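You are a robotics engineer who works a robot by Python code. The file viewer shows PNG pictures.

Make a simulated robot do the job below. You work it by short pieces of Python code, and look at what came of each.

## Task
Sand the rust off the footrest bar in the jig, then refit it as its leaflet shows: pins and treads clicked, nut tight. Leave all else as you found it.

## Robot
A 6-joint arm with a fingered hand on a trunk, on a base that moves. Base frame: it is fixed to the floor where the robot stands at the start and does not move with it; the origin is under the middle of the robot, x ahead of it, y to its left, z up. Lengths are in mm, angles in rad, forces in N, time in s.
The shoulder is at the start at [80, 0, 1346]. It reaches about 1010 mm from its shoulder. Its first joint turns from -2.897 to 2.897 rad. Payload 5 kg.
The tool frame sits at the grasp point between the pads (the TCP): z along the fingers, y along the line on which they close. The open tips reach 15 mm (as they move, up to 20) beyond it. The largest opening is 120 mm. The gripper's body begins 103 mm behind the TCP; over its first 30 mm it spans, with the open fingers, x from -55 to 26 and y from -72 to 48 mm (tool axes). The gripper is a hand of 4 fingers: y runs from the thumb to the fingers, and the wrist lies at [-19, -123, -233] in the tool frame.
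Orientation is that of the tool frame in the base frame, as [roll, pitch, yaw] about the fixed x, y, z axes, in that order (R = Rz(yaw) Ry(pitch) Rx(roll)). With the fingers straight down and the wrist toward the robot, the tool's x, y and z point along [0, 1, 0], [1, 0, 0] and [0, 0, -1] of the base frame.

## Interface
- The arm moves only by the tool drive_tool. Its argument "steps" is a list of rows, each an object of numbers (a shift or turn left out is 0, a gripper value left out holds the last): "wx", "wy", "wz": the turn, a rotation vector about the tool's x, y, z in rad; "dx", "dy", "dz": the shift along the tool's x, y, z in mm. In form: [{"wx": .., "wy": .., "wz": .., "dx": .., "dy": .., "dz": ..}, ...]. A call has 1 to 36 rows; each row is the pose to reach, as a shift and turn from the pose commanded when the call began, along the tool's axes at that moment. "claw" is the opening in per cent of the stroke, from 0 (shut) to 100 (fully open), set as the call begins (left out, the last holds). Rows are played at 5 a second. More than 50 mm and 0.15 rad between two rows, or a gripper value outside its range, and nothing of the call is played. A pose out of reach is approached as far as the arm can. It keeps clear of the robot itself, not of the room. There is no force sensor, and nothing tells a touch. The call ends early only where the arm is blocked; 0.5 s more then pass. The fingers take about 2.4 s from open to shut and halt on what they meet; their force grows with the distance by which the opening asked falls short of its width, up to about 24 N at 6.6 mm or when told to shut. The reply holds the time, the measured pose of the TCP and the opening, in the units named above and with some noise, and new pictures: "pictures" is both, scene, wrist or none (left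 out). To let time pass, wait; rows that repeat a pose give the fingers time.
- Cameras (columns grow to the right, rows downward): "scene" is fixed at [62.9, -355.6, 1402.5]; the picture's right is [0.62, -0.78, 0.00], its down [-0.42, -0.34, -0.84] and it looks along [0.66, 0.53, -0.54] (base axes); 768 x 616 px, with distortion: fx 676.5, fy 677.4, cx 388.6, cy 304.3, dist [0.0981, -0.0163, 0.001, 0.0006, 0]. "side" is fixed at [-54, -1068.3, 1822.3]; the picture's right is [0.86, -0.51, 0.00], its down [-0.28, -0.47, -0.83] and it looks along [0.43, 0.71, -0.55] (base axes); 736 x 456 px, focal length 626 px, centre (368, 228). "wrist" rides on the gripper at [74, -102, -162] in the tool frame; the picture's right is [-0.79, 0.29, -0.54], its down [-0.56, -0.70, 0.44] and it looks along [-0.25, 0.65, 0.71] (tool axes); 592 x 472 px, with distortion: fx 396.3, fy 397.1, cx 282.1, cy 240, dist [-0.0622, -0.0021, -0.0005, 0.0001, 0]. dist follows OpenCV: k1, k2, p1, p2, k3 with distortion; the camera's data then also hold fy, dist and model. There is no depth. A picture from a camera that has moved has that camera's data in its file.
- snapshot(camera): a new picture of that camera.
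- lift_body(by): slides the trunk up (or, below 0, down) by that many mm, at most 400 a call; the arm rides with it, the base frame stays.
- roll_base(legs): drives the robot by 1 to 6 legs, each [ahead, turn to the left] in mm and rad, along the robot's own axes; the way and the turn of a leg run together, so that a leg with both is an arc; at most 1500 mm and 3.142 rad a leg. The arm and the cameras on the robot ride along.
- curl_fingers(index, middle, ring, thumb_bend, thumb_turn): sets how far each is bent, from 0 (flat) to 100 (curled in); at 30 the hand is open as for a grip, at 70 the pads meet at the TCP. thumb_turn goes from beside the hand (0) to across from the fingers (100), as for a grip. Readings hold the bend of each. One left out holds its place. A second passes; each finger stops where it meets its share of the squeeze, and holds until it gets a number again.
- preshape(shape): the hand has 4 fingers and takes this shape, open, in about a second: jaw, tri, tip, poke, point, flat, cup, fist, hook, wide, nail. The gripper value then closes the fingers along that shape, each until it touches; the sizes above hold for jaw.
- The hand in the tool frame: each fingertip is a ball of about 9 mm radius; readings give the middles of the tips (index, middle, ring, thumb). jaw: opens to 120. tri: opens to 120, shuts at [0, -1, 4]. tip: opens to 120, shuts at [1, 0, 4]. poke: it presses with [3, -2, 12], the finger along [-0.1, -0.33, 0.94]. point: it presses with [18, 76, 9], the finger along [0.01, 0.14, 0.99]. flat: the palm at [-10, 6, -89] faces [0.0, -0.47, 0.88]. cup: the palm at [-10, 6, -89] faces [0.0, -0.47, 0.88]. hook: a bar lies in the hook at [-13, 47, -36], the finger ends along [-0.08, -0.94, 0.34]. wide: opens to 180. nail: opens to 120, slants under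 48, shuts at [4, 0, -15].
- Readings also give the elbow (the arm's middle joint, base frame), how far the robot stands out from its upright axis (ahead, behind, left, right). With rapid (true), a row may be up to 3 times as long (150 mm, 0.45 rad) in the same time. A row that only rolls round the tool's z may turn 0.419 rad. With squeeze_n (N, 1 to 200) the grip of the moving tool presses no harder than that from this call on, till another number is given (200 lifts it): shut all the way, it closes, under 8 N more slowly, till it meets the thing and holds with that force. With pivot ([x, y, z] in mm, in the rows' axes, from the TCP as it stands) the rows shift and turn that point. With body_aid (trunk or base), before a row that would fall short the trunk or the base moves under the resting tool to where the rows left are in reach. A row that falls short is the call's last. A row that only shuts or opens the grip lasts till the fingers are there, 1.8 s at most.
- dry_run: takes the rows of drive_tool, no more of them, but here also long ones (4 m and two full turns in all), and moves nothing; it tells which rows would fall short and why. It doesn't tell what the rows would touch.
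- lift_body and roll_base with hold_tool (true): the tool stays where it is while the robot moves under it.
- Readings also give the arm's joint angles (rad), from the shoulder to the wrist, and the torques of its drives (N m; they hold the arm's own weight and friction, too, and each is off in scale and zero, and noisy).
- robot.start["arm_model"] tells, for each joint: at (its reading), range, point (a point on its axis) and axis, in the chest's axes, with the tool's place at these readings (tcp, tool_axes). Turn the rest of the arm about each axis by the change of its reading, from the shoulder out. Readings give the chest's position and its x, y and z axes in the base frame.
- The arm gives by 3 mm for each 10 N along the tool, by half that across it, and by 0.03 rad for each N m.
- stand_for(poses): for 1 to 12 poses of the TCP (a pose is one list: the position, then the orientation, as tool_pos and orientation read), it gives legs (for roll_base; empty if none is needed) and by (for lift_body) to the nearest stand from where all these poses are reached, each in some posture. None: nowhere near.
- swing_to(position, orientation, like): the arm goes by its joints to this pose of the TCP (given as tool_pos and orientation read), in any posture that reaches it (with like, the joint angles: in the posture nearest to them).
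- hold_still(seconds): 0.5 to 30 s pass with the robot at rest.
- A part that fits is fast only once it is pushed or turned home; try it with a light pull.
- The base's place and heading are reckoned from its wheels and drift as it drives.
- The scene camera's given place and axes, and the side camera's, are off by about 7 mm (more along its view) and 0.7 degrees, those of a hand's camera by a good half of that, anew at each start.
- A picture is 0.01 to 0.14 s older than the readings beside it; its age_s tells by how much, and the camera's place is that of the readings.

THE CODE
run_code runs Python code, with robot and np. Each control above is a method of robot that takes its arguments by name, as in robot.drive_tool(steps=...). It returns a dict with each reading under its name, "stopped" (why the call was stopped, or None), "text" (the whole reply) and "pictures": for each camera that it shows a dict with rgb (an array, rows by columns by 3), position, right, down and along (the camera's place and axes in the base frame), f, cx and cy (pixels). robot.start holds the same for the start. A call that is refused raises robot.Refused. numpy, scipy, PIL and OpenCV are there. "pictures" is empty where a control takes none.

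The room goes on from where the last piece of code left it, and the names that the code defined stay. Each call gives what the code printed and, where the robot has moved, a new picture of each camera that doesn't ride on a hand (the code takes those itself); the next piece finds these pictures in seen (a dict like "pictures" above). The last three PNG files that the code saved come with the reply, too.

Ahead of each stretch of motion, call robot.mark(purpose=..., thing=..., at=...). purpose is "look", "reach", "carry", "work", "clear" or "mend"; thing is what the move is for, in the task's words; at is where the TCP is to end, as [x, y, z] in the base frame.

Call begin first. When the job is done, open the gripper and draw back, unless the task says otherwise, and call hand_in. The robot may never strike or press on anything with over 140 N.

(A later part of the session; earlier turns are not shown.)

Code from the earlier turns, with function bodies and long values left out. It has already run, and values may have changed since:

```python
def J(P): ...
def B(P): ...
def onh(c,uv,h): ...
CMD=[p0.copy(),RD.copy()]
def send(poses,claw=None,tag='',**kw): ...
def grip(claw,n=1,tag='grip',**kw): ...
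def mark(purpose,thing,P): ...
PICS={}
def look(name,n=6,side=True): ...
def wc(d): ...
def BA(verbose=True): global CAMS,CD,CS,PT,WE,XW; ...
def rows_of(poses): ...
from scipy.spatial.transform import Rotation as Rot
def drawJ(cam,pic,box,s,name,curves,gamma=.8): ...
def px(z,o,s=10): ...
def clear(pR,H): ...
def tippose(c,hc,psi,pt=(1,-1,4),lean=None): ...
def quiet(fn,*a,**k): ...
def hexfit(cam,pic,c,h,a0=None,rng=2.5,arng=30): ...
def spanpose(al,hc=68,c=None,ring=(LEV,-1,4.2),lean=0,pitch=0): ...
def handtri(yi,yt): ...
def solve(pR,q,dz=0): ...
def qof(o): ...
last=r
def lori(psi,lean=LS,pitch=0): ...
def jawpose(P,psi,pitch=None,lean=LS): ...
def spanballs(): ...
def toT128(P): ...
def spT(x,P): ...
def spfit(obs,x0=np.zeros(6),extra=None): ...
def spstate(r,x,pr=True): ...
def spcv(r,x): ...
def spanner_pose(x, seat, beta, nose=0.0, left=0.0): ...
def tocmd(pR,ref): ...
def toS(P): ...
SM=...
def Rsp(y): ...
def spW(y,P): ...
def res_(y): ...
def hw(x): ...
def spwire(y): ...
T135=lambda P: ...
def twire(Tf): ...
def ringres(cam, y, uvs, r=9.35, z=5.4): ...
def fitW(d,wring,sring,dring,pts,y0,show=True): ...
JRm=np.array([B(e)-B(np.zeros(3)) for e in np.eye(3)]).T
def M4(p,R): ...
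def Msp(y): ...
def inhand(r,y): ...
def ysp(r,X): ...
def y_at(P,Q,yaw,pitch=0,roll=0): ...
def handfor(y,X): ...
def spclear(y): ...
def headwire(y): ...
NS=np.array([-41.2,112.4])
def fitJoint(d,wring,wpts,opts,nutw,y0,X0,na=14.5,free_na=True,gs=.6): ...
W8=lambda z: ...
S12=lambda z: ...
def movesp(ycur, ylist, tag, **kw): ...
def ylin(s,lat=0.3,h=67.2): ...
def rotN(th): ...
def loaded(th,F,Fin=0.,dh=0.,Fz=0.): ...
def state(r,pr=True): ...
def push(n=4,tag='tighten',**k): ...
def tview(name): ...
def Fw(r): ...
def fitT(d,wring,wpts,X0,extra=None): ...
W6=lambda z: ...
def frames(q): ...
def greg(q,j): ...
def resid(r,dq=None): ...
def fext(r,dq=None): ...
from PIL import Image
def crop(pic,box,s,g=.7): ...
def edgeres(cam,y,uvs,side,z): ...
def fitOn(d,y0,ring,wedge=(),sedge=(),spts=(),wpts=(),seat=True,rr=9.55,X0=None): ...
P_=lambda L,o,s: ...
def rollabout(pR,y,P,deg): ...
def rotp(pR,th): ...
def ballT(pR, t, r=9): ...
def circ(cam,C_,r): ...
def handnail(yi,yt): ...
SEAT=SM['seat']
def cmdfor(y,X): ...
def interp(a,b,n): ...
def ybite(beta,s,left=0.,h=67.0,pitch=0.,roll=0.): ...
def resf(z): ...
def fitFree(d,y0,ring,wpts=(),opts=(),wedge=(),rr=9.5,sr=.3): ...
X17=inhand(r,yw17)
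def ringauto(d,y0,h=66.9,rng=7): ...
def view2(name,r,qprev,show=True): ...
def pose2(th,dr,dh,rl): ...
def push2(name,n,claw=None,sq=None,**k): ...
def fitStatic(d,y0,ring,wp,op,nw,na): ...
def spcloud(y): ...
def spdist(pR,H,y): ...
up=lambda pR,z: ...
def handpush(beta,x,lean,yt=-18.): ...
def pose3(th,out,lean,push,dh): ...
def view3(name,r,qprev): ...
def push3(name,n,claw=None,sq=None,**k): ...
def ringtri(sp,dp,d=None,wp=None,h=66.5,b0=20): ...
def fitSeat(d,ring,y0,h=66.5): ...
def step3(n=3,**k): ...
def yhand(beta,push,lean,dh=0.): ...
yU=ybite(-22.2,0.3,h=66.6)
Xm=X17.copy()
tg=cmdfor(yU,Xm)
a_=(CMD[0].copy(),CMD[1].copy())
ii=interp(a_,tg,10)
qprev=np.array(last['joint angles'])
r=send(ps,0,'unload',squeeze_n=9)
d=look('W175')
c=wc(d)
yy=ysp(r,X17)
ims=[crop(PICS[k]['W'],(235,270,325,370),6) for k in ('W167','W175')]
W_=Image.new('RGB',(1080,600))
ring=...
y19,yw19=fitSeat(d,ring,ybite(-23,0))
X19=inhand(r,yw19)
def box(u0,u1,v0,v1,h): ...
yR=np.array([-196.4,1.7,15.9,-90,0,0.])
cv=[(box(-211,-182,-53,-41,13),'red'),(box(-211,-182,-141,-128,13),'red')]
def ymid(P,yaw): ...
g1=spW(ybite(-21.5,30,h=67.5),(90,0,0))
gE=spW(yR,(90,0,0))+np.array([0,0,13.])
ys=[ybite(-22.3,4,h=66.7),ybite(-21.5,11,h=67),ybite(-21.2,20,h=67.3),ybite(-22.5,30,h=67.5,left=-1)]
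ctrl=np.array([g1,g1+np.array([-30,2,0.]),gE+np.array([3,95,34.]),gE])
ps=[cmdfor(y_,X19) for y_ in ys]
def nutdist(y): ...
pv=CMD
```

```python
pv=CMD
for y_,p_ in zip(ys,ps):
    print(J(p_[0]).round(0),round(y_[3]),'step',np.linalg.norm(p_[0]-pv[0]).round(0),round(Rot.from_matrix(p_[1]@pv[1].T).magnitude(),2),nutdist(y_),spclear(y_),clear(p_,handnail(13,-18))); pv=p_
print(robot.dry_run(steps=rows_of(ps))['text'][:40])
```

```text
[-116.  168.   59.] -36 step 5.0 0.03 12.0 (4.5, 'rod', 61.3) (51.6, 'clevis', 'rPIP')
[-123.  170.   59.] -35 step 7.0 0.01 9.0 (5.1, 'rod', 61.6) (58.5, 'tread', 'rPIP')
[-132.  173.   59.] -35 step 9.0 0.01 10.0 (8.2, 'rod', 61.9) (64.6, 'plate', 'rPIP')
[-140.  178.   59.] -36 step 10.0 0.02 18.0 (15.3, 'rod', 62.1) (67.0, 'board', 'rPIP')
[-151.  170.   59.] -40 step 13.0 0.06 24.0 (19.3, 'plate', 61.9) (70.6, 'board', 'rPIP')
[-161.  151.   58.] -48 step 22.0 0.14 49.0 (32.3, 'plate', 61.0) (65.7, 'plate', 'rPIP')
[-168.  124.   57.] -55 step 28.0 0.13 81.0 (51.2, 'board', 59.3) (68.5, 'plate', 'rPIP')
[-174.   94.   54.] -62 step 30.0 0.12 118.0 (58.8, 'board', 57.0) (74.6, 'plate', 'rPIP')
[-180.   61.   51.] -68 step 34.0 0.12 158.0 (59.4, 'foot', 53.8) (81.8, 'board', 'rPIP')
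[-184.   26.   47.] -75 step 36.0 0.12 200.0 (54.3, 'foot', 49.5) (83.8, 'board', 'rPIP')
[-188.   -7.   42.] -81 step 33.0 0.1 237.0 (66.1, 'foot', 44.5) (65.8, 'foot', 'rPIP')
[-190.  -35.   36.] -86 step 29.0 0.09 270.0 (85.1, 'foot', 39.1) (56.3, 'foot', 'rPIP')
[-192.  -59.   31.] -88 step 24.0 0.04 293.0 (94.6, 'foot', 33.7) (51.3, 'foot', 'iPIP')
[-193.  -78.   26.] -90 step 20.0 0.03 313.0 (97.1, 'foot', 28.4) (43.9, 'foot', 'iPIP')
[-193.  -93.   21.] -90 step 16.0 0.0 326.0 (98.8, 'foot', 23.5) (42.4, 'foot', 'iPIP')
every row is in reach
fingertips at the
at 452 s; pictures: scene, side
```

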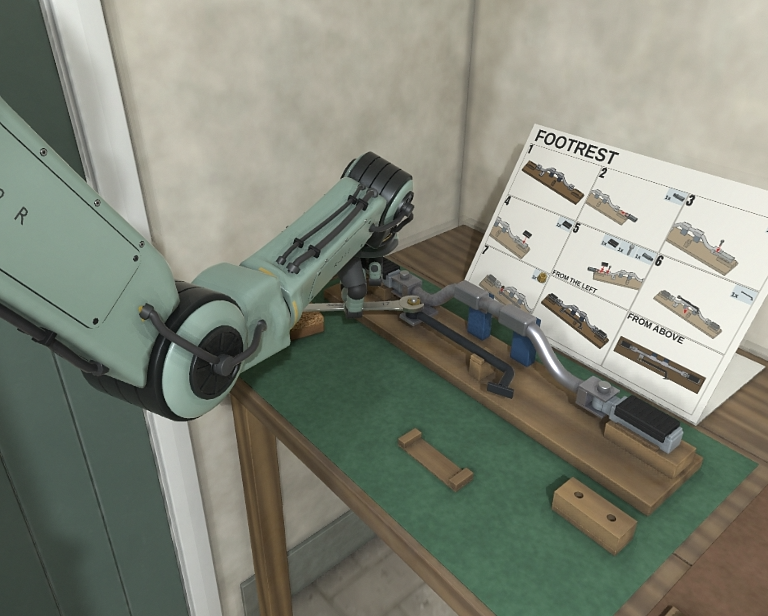

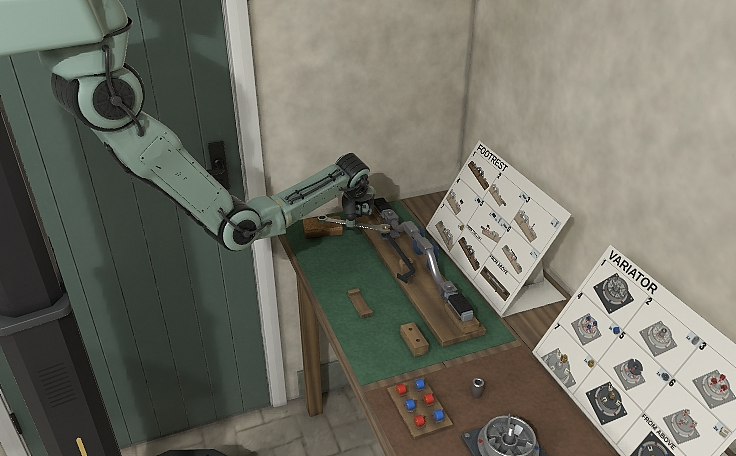

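```python
mark('carry','spanner',J(cmdfor(yR,X19)[0])); qprev=np.array(last['joint angles'])
r=send(ps,None,'to rest'); print(r['fingertips'],r['gripper_width'],fext(r,np.array(r['joint angles'])-qprev))
d=look('W176'); c=wc(d); yy=ysp(r,X19); print(yy.round(1))
drawJ(c,d['W'],(72,165,172,245),10,'w2.png',spwire(yy),gamma=.7)
drawJ(c,d['W'],(50,150,592,472),1.9,'w.png',spwire(yy)+cv,gamma=.8)
drawJ(CS,d['S'],(355,385,515,525),6,'s.png',spwire(yy),gamma=.8)
```

```text
to rest t 455.1 J [-194.19  -93.02   20.21] psi 4.0 err [-0.98 -0.45 -0.5 ] rot(mrad) [-0.5  5.8 -0.4] w 10.3 stop None
[[4.6, 15.8, -14.3], [-11.8, -2.1, -69.2], [-33.1, -4.0, -76.7], [2.4, -16.2, -16.8]] 10.3 [-0.5 -0.7  0.8]
[-195.8    0.8   29.   -90.     0.3    0. ]
at 455 s; pictures: scene, side, w2.png, w.png, s.png
```

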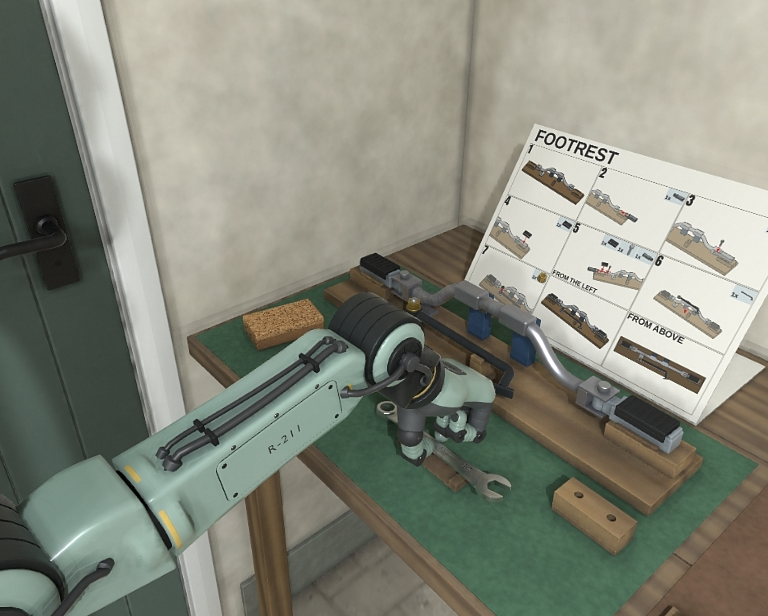

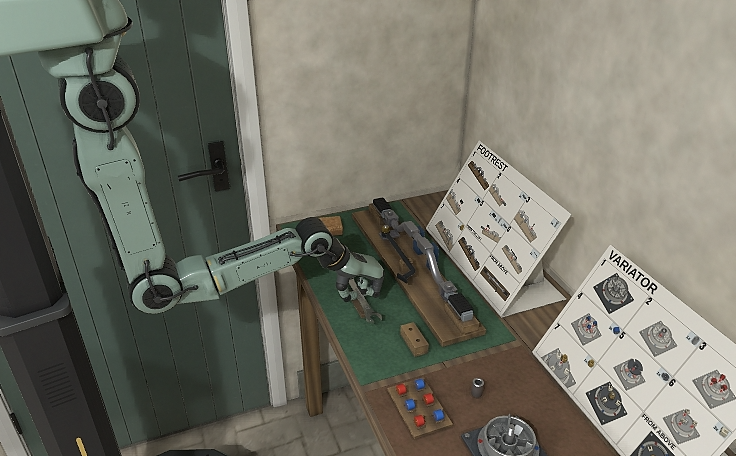

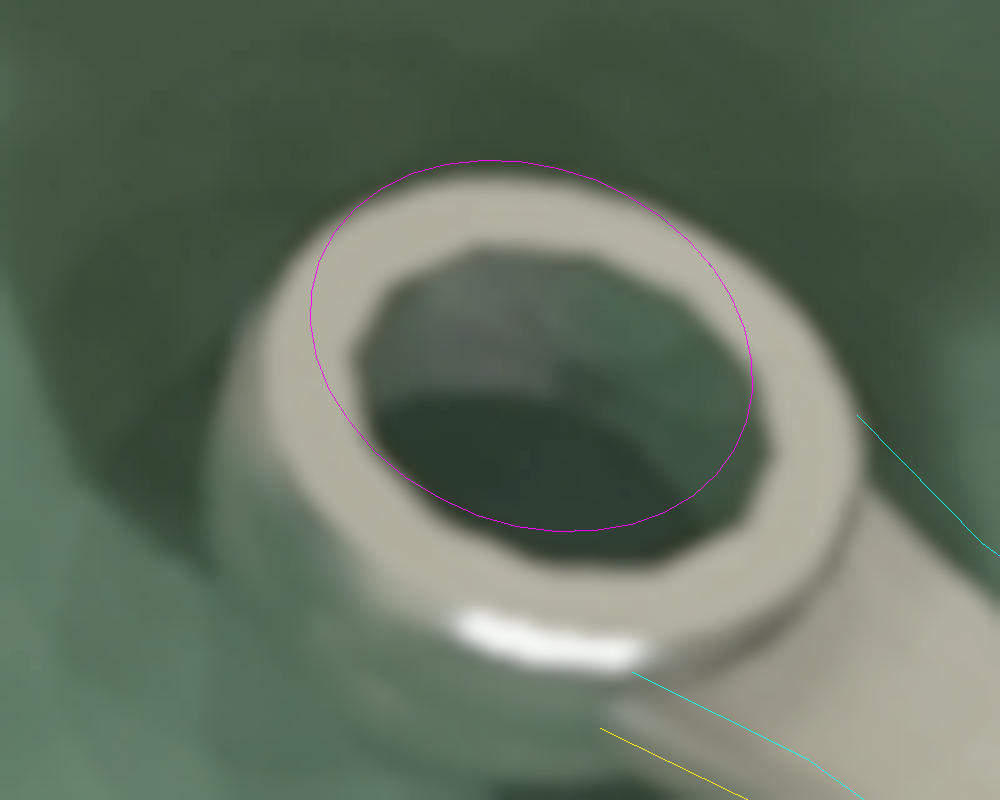

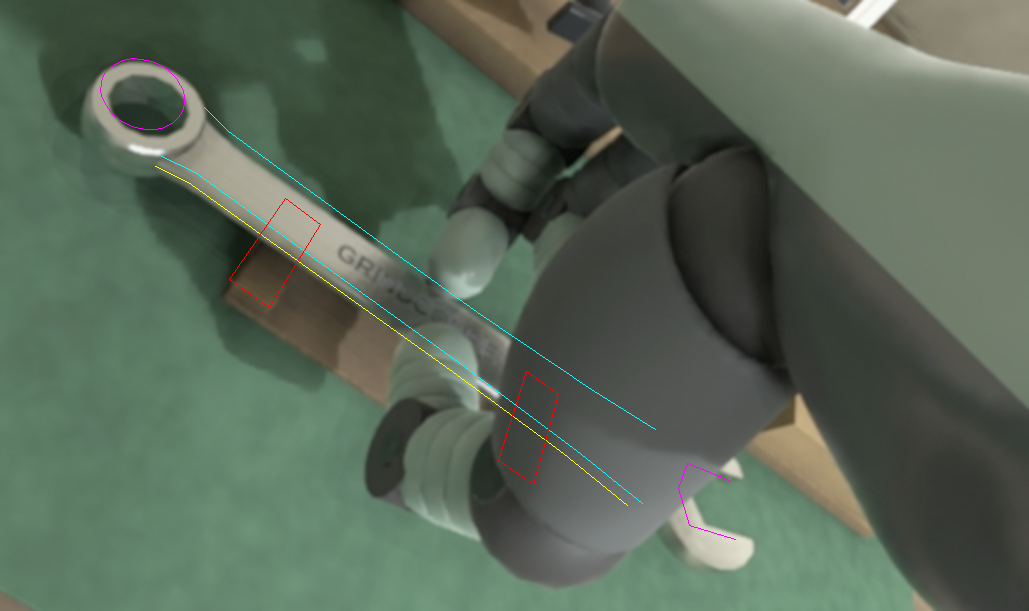

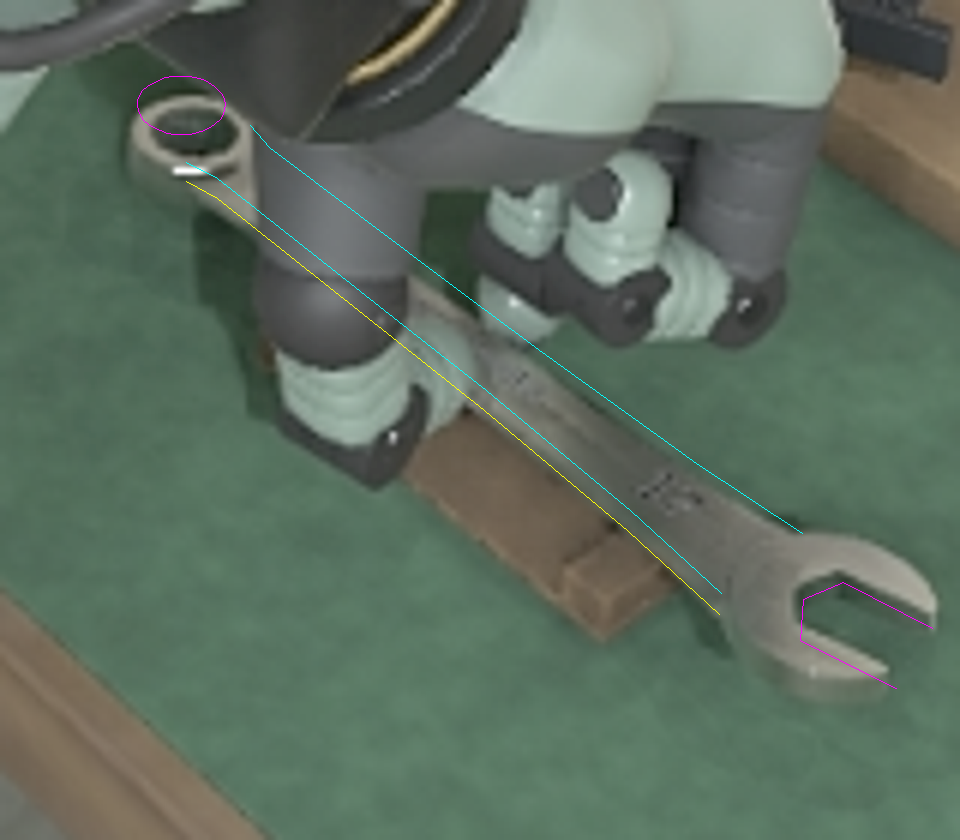

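```python
ring=P_([(352,362),(388,290),(478,243),(590,255),(685,298),(752,372),(775,455),(747,525),(660,572),(545,565),(440,520),(372,445)],(72,165),10)
oR=(355,385)
y20,yw20,X20=fitFree(d,yy,ring,wpts=[(SM['Bt'],px((752,540),(50,150),1.9),1.5),(SM['At'],px((742,477),(50,150),1.9),1.5)],
  opts=[(CS,SM['ring'],px((193,133),oR,6),.5),(CS,SM['At'],px((936,613),oR,6),.7),(CS,SM['Bt'],px((889,670),oR,6),.7),(CS,SM['A'],px((838,571),oR,6),.7)],rr=9.55)
print('grip point',spW(y20,(90,0,0)).round(1))
assert abs(y20[4])<6 and abs(y20[5])<14 and abs(y20[3]+90)<4
g=spW(y20,(90,0,0)); gT=spW(yR,(90,0,0))
ys=[y_at((90,0,0),gT+np.array([0,0,z])+(g-gT)*np.array([w,w,0]),-90+(y20[3]+90)*w,y20[4]*w,y20[5]*w) for z,w in (((g-gT)[2]*.7,.45),((g-gT)[2]*.35,0),(1.2,0),(-.3,0))]
Mc=M4(CMD[0],CMD[1]); pp=[Msp(y_)@np.linalg.inv(Msp(y20))@Mc for y_ in ys]
Hh=handnail(14,-17); print('lowest hand point',min(J(pp[-1][:3,3]+pp[-1][:3,:3]@h[0])[2]-h[1] for h in Hh))
assert robot.dry_run(steps=rows_of([(M[:3,3],M[:3,:3]) for M in pp]))['text'].startswith('every')
mark('carry','spanner',J(pp[-1][:3,3])); qprev=np.array(last['joint angles'])
r=movesp(y20,ys,'set down'); print(r['fingertips'],r['gripper_width'],fext(r,np.array(r['joint angles'])-qprev))
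d=look('W177'); c=wc(d)
drawJ(c,d['W'],(50,150,592,472),1.9,'w.png',spwire(yR)+cv,gamma=.8)
drawJ(CS,d['S'],(355,385,515,525),6,'s.png',spwire(yR),gamma=.8)
```

```text
y,e [-192.4    0.5   19.1  -91.3   -4.    -5.3   -0.9    1.1    0. ] sd [0.83 0.54 1.02 0.24 0.3  1.11 0.6  0.54 0.7 ]
res [-0.  -0.1  0.7 -0.4 -0.1 -0.3  0.2  0.6  0.5 -0.5 -0.1 -0.2  0.3 -0.6  0.1  1.   0.5 -0.2 -1.2  0.7  1.1 -0.6  0.9  0.3 -1.   1.3  0. ]
seat [-196.4 -184.1   31.9] index [87.2 13.9 10.6] thumb [ 92.6 -17.8  10. ]
[[-0.99 -0.1   0.07 91.92]
 [-0.09  0.99  0.09  9.1 ]
 [-0.07  0.09 -0.99  1.5 ]
 [ 0.    0.    0.    1.  ]]
grip point [-194.5  -89.3   25.4]
lowest hand point 15.803827044673085
set down t 456.4 J [-196.88  -92.15   10.61] psi 5.1 err [-2.27 -0.95 -0.26] rot(mrad) [-0.2  2.3  3.2] w 10.3 stop None
[[4.6, 15.8, -14.3], [-11.8, -2.1, -69.2], [-33.1, -4.0, -76.7], [2.4, -16.2, -16.8]] 10.3 [0.4 0.1 1.7]
at 456 s; pictures: scene, side, w.png, s.png
```

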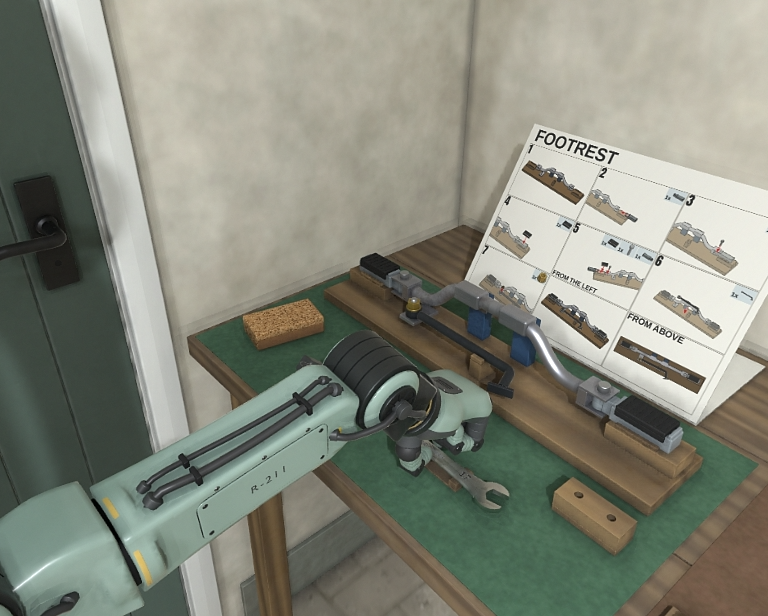

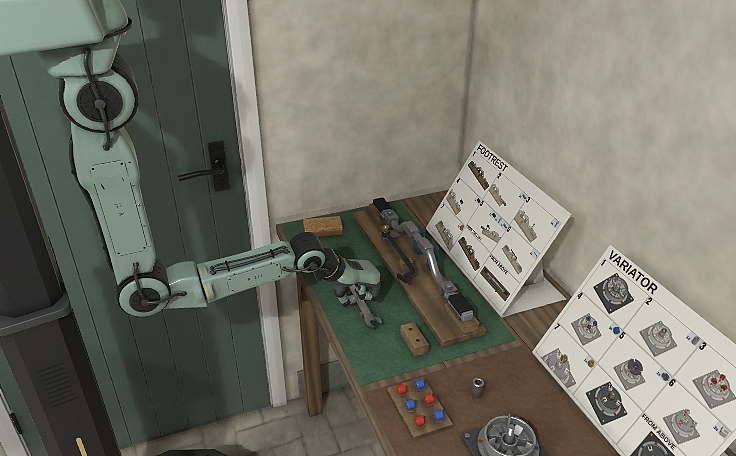

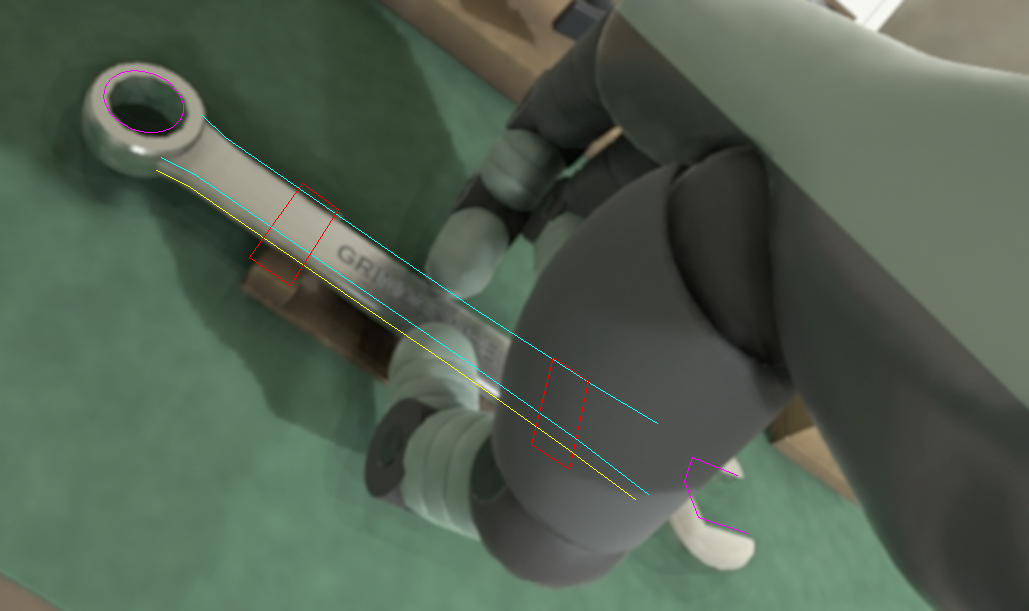

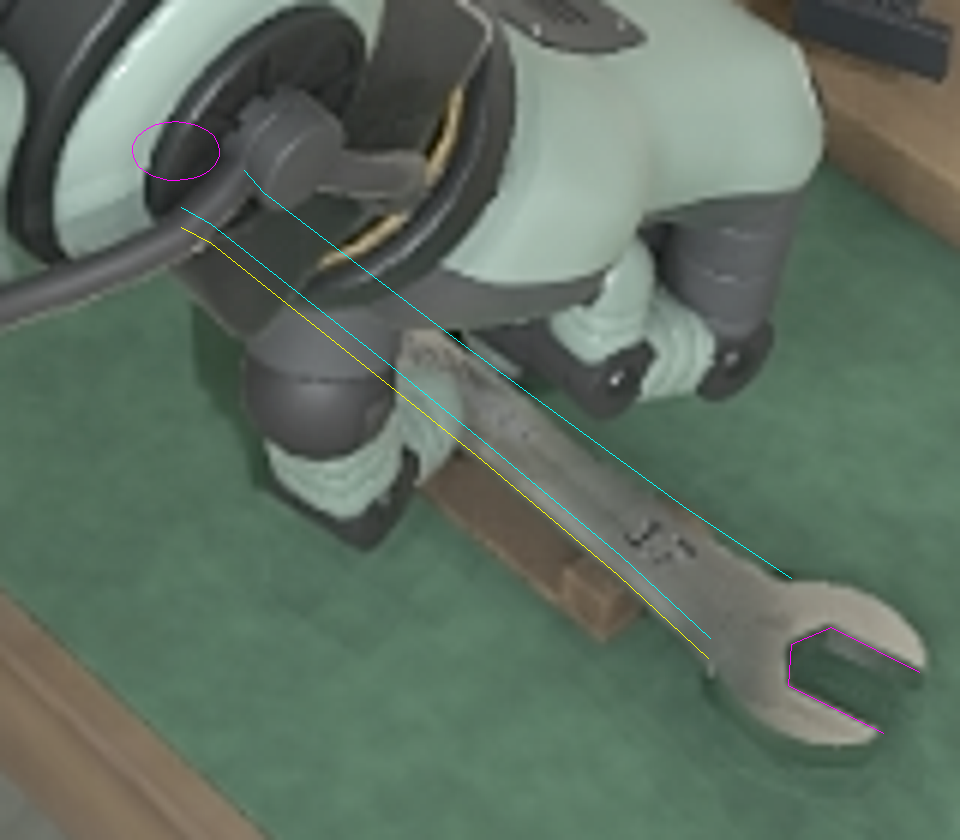

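```python
print(CMD, J(CMD[0]))
p0=J(CMD[0])
ps=[up(CMD,z) for z in (6,15,30,55,90)]
print([np.round(J(p[0]),1) for p in ps])
print(robot.dry_run(steps=rows_of(ps))['text'])
```

```text
[array([557.8 , -34.74, 810.26]), array([[ 0.07,  0.99,  0.1 ],
       [ 1.  , -0.07,  0.05],
       [ 0.06,  0.09, -0.99]])] [-194.6   -91.2    10.86]
[array([-194.6,  -91.2,   16.9]), array([-194.6,  -91.2,   25.9]), array([-194.6,  -91.2,   40.9]), array([-194.6,  -91.2,   65.9]), array([-194.6,  -91.2,  100.9])]
every row is in reach
fingertips at the last pose, as now bent (base frame): [[571.0, -32.0, 916.0], [547.0, -50.0, 968.0], [542.0, -72.0, 974.0], [539.0, -32.0, 915.0]]
at 456 s; pictures: scene, side
```

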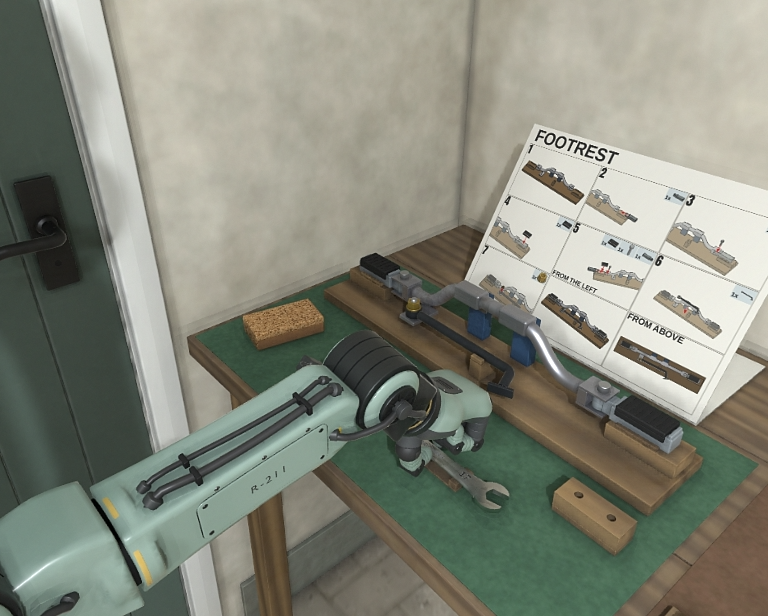

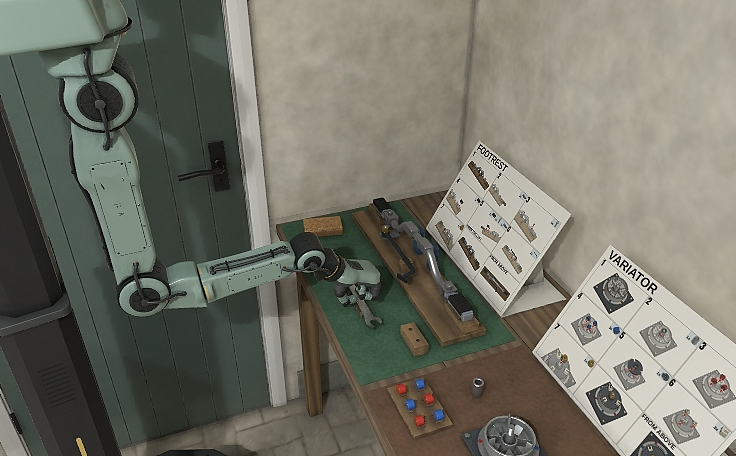

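```python
pE=(B(np.array([-300.,-91.,190.])),CMD[1].copy())
wp=[up(CMD,z) for z in (6,15,30,55,90)]
wp+=interp(wp[-1],pE,4)
print(robot.dry_run(steps=rows_of(wp))['text'])
mark('clear','spanner',J(pE[0]))
r=grip(24,2)
d=look('W178')
from PIL import Image
Image.fromarray(np.clip(d['W'],0,255).astype(np.uint8)).resize((1184,944),Image.LANCZOS).save('w178.png')
```

```text
every row is in reach
fingertips at the last pose, as now bent (base frame): [[467.0, -14.0, 1005.0], [444.0, -33.0, 1057.0], [439.0, -54.0, 1064.0], [436.0, -14.0, 1004.0]]
grip t 458.1 J [-196.88  -92.15   10.51] psi 5.2 err [-2.27 -0.95 -0.36] rot(mrad) [1.9 1.5 1.1] w 28.2 stop None
 tips [[3.6, 23.8, -13.6], [-12.3, -3.8, -56.1], [-32.8, -7.9, -66.5], [2.9, -24.8, -15.6]] bend [71.0, 93.0, 95.0, 48.0, 100.0]
Traceback (most recent call last):
  File "code297", line 9, in <module>
    Image.fromarray(np.clip(d['W'],0,255).astype(np.uint8)).resize((1184,944),Image.LANCZOS).save('w178.png')
                    ~~~~~~~^^^^^^^^^^^^^^
TypeError: '>=' not supported between instances of 'dict' and 'int'
at 458 s; pictures: scene, side
```

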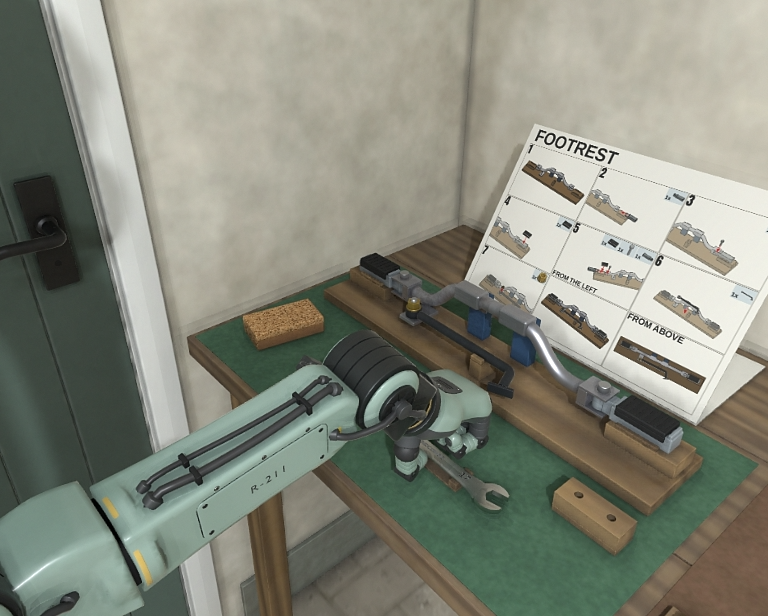

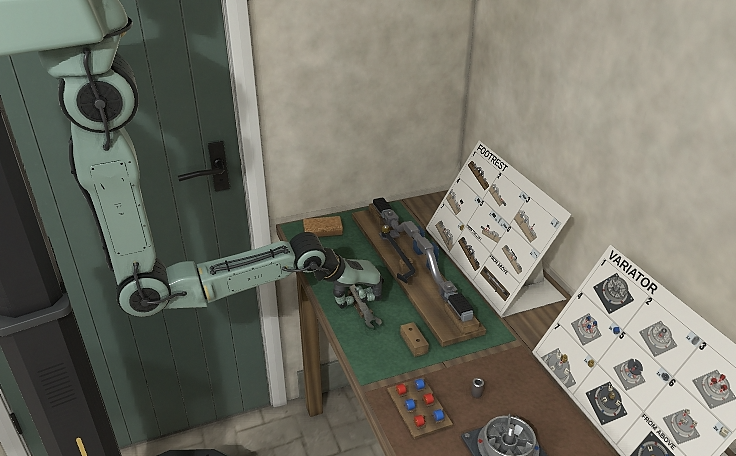

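```python
Image.fromarray(np.clip(d['W']['rgb'],0,255).astype(np.uint8)).resize((1184,944),Image.LANCZOS).save('w178.png')
print(list(PICS.keys())[:12])
```

```text
['W1', 'W2', 'W3', 'W4', 'W5', 'W6', 'W7', 'W8', 'W9', 'W10', 'W11', 'W12']
at 458 s; pictures: w178.png
```

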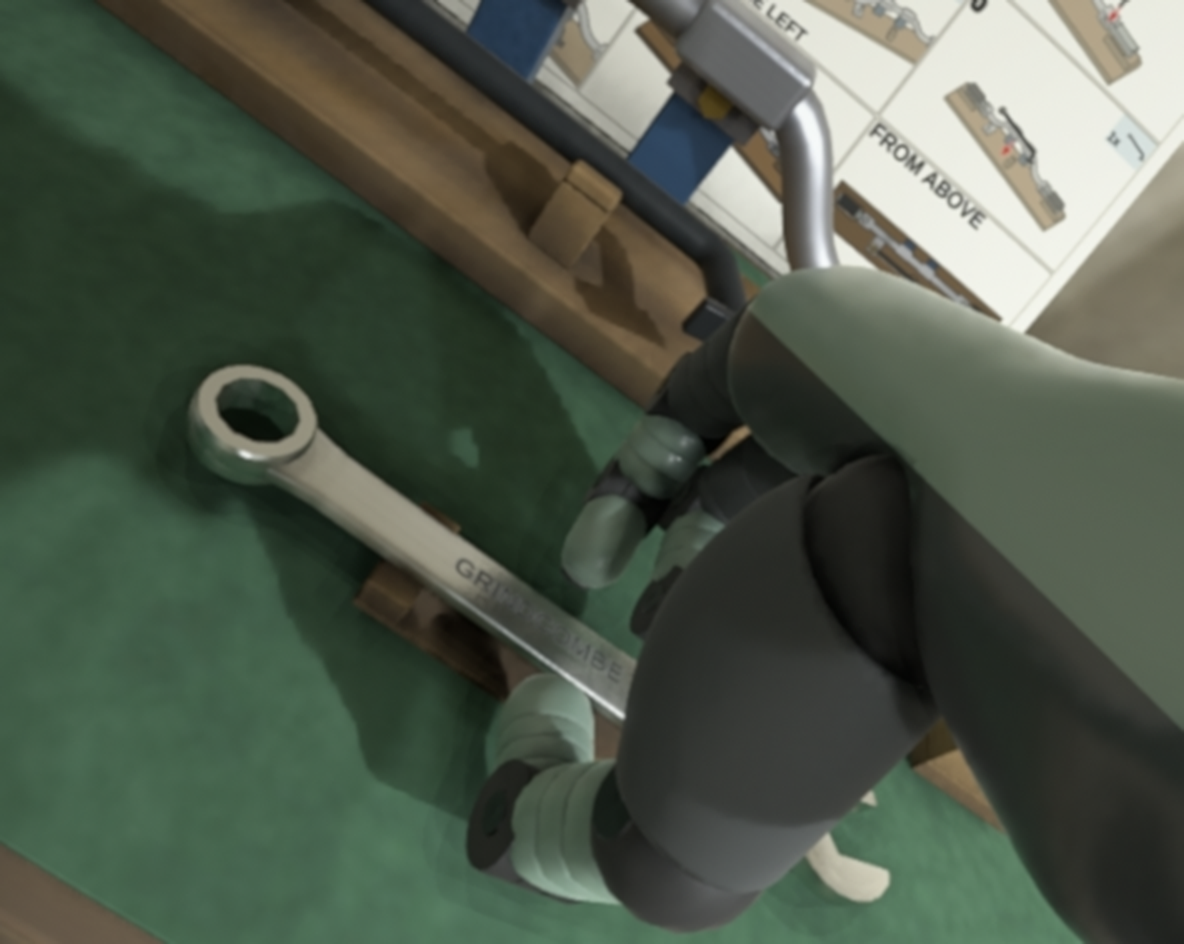

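```python
wp=[up(CMD,z) for z in (6,16,34,60)]
r=send(wp,None,'lift')
if not r['stopped']:
    d1=look('W179',n=3,side=False)
    a=up(CMD,35); a=(a[0]+(B(np.array([-206.,-91.,0]))-B(np.array([-194.6,-91.,0]))),a[1])
    wp=[a]+interp(a,pE,3)
    r=send(wp,70,'back')
d=look('W180')
crop(d['W'],(0,0,592,472),2,.85).save('w180.png')
crop(d['S'],(220,220,720,570),3,.8).save('s180.png')
crop(d['D'],(280,180,520,390),5,.8).save('d180.png')
```

```text
lift t 459.4 J [-195.96  -90.38   70.91] psi 5.2 err [-1.36  0.83  0.04] rot(mrad) [-0.1  1.5  1.1] w 28.6 stop None
back t 460.6 J [-299.25  -91.95  191.01] psi 5.2 err [ 0.75 -0.95  1.01] rot(mrad) [-4.1  2.5  1.2] w 76.3 stop None
at 461 s; pictures: scene, side, w180.png, s180.png, d180.png
```

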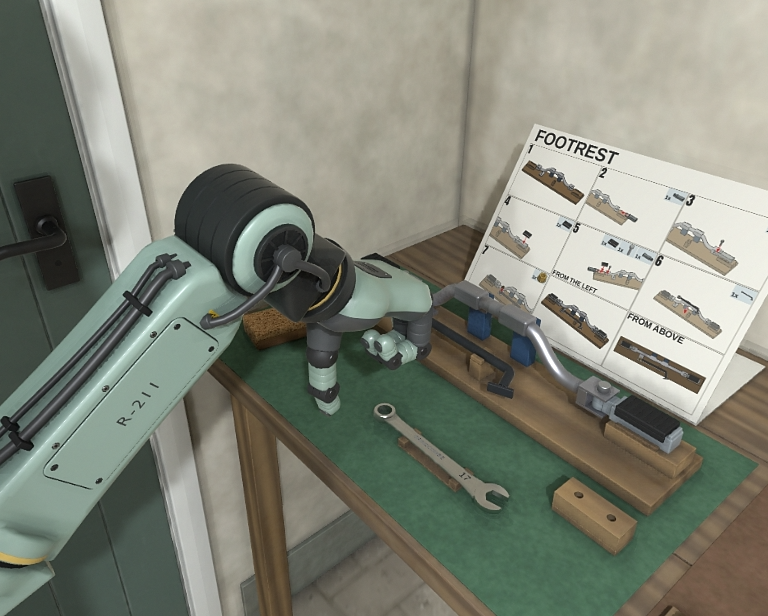

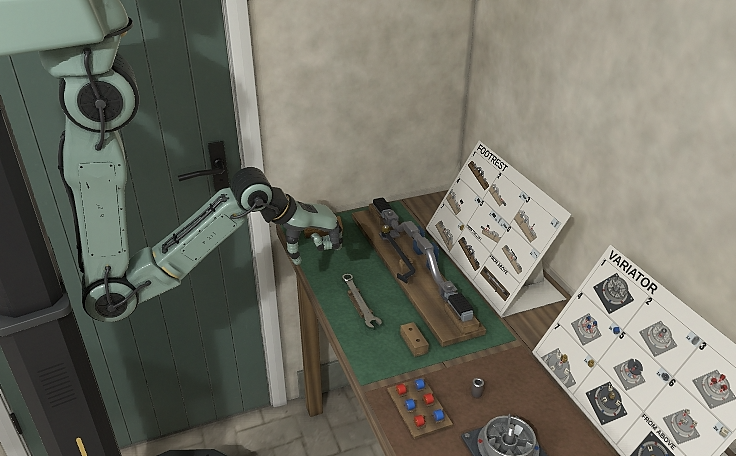

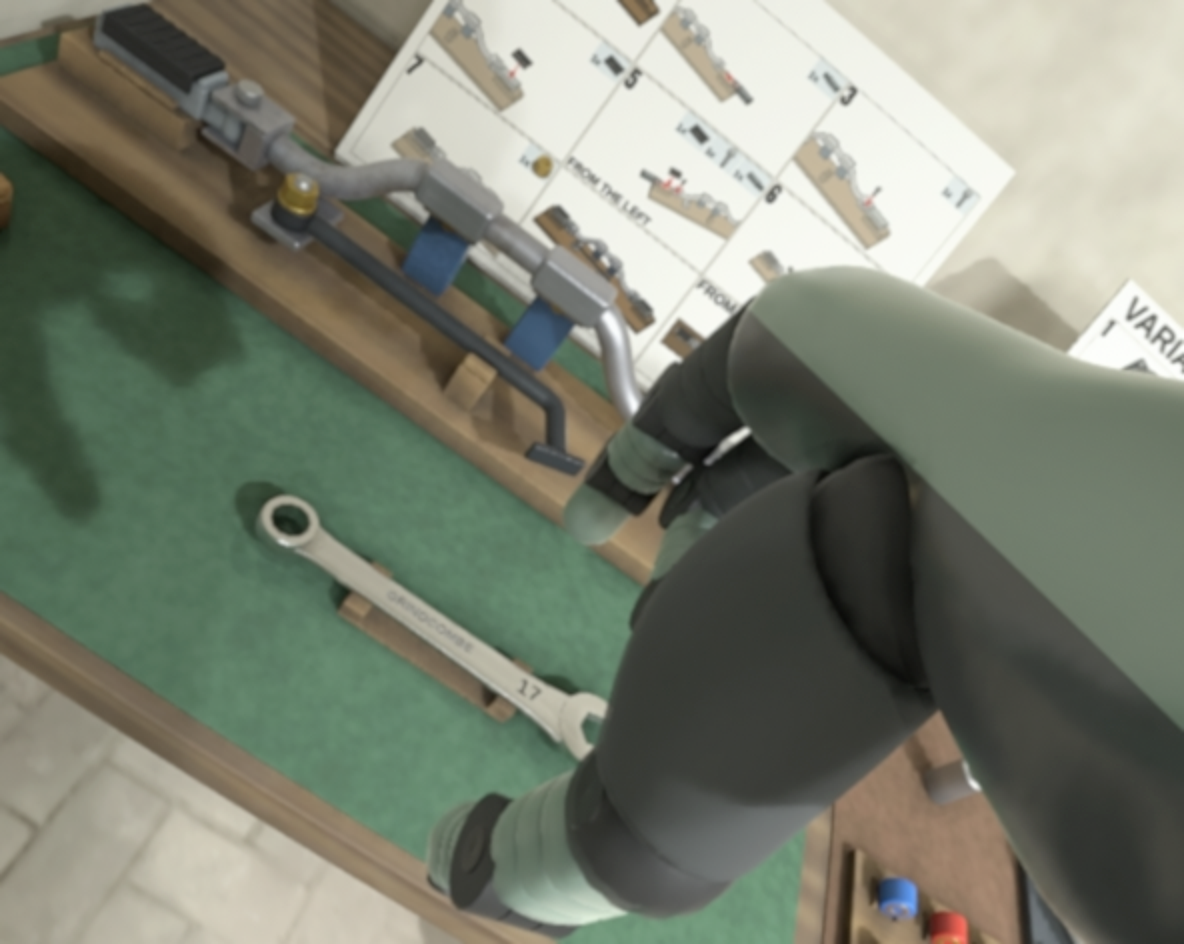

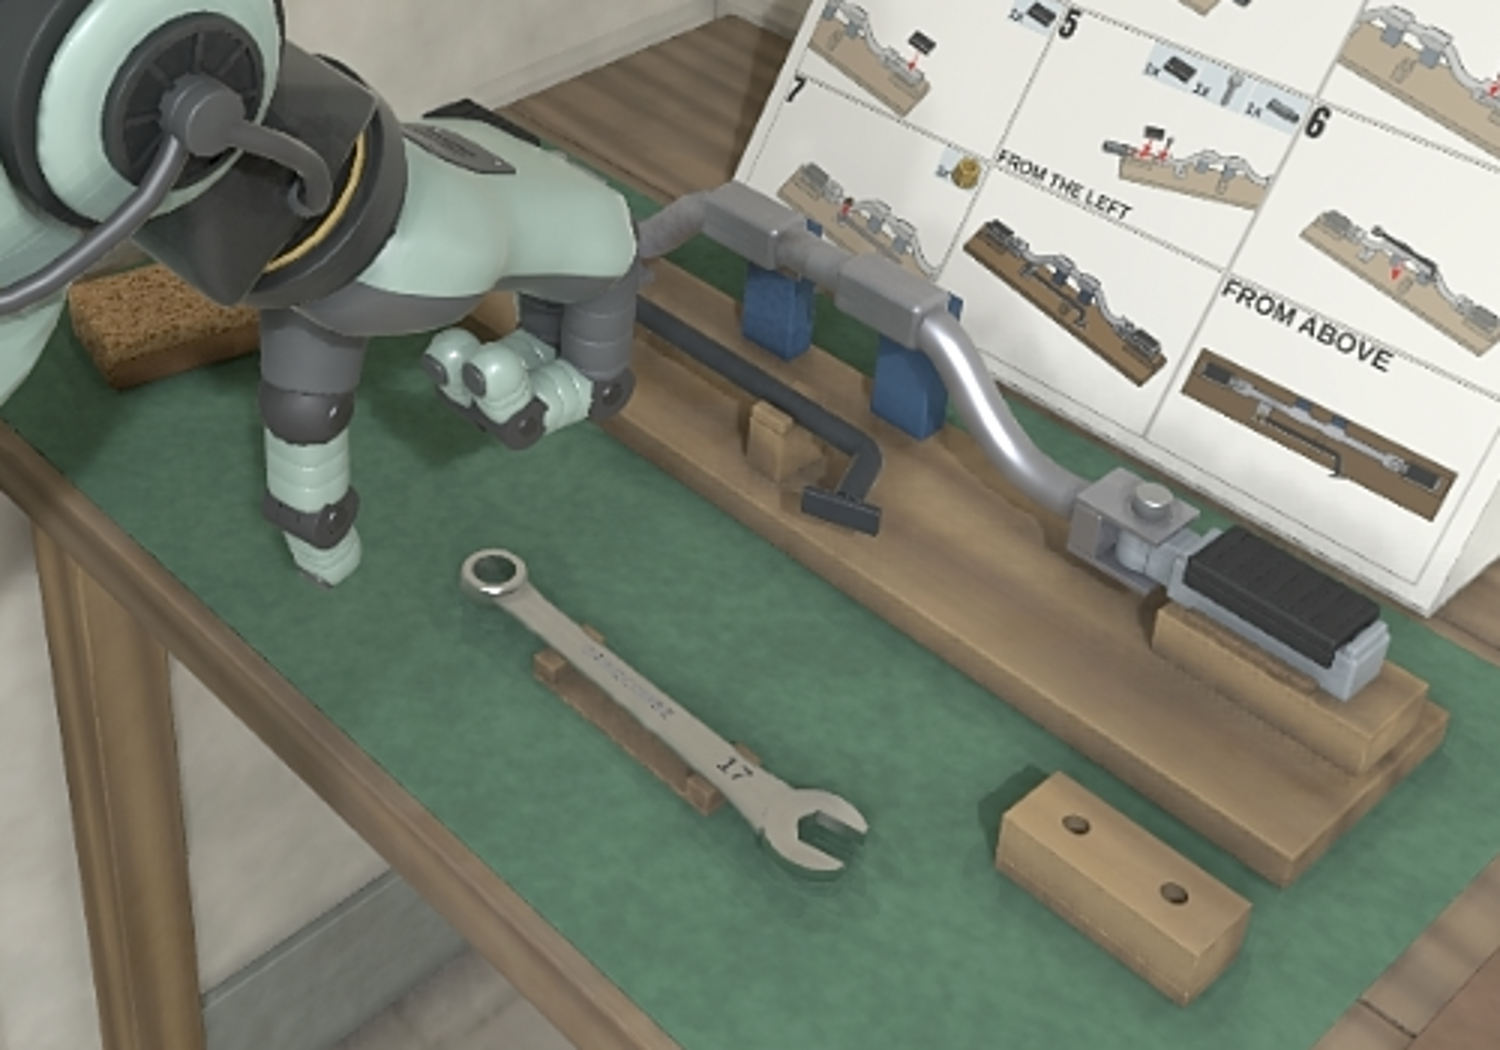

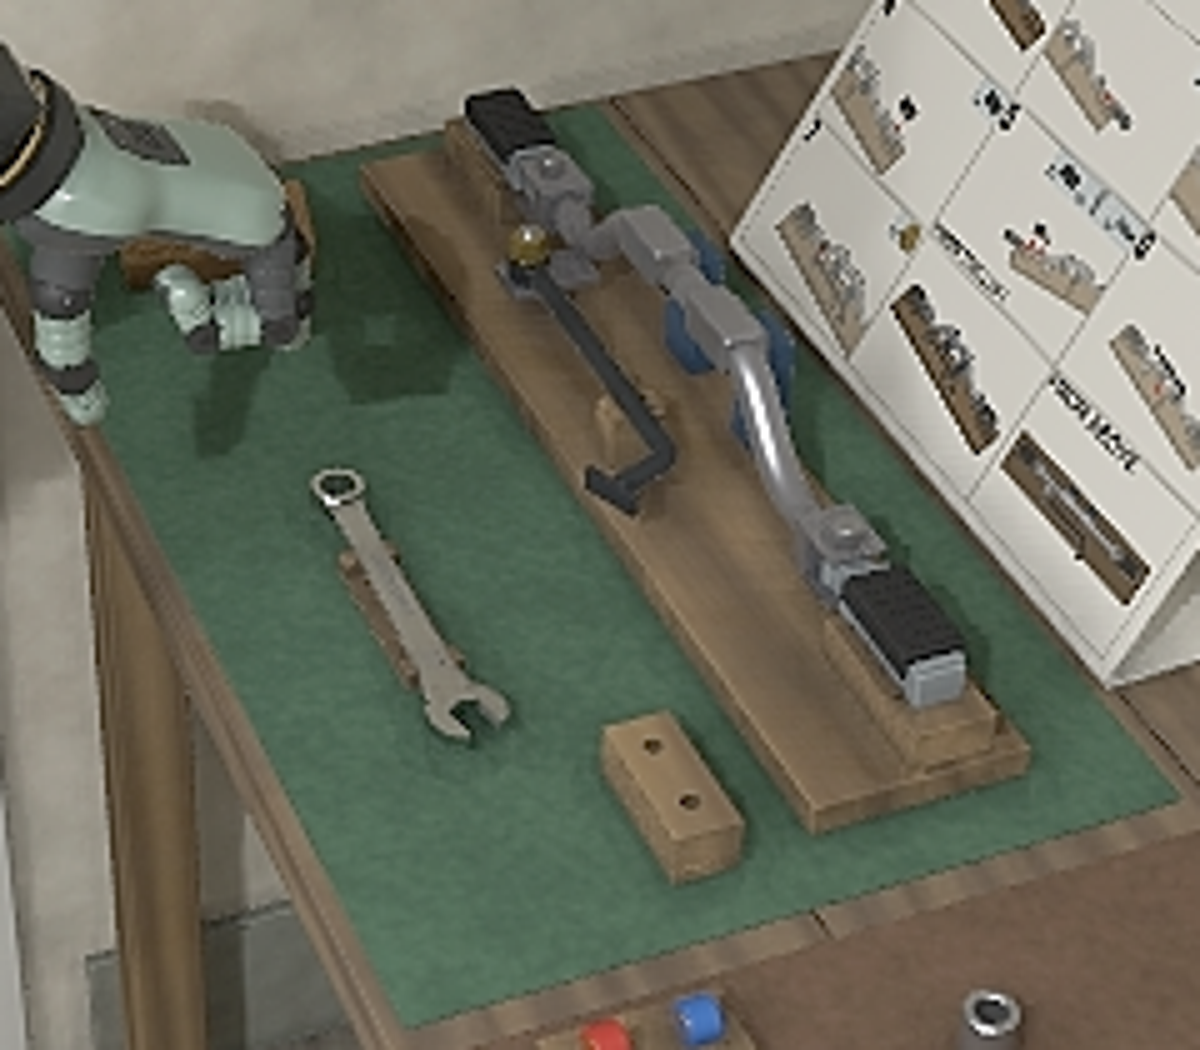

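```python
S0=robot.start['pictures']
print(S0.keys())
def two(a,b,box,s,name,g=.8,vert=False):
    A=crop(a,box,s,g); Bm=crop(b,box,s,g)
    im=Image.new('RGB',(A.width,A.height*2) if vert else (A.width*2,A.height))
    im.paste(A,(0,0)); im.paste(Bm,(0,A.height) if vert else (A.width,0)); im.save(name)
two(S0['scene'],PICS['W178']['S'],(220,230,720,570),2,'cmpS.png')
two(S0['side'],d['D'],(270,130,736,456),2,'cmpD.png')
crop(PICS['W178']['S'],(340,240,700,480),4,.8).save('barS.png')
```

```text
dict_keys(['scene', 'wrist', 'side'])
at 461 s; pictures: cmpS.png, cmpD.png, barS.png
```

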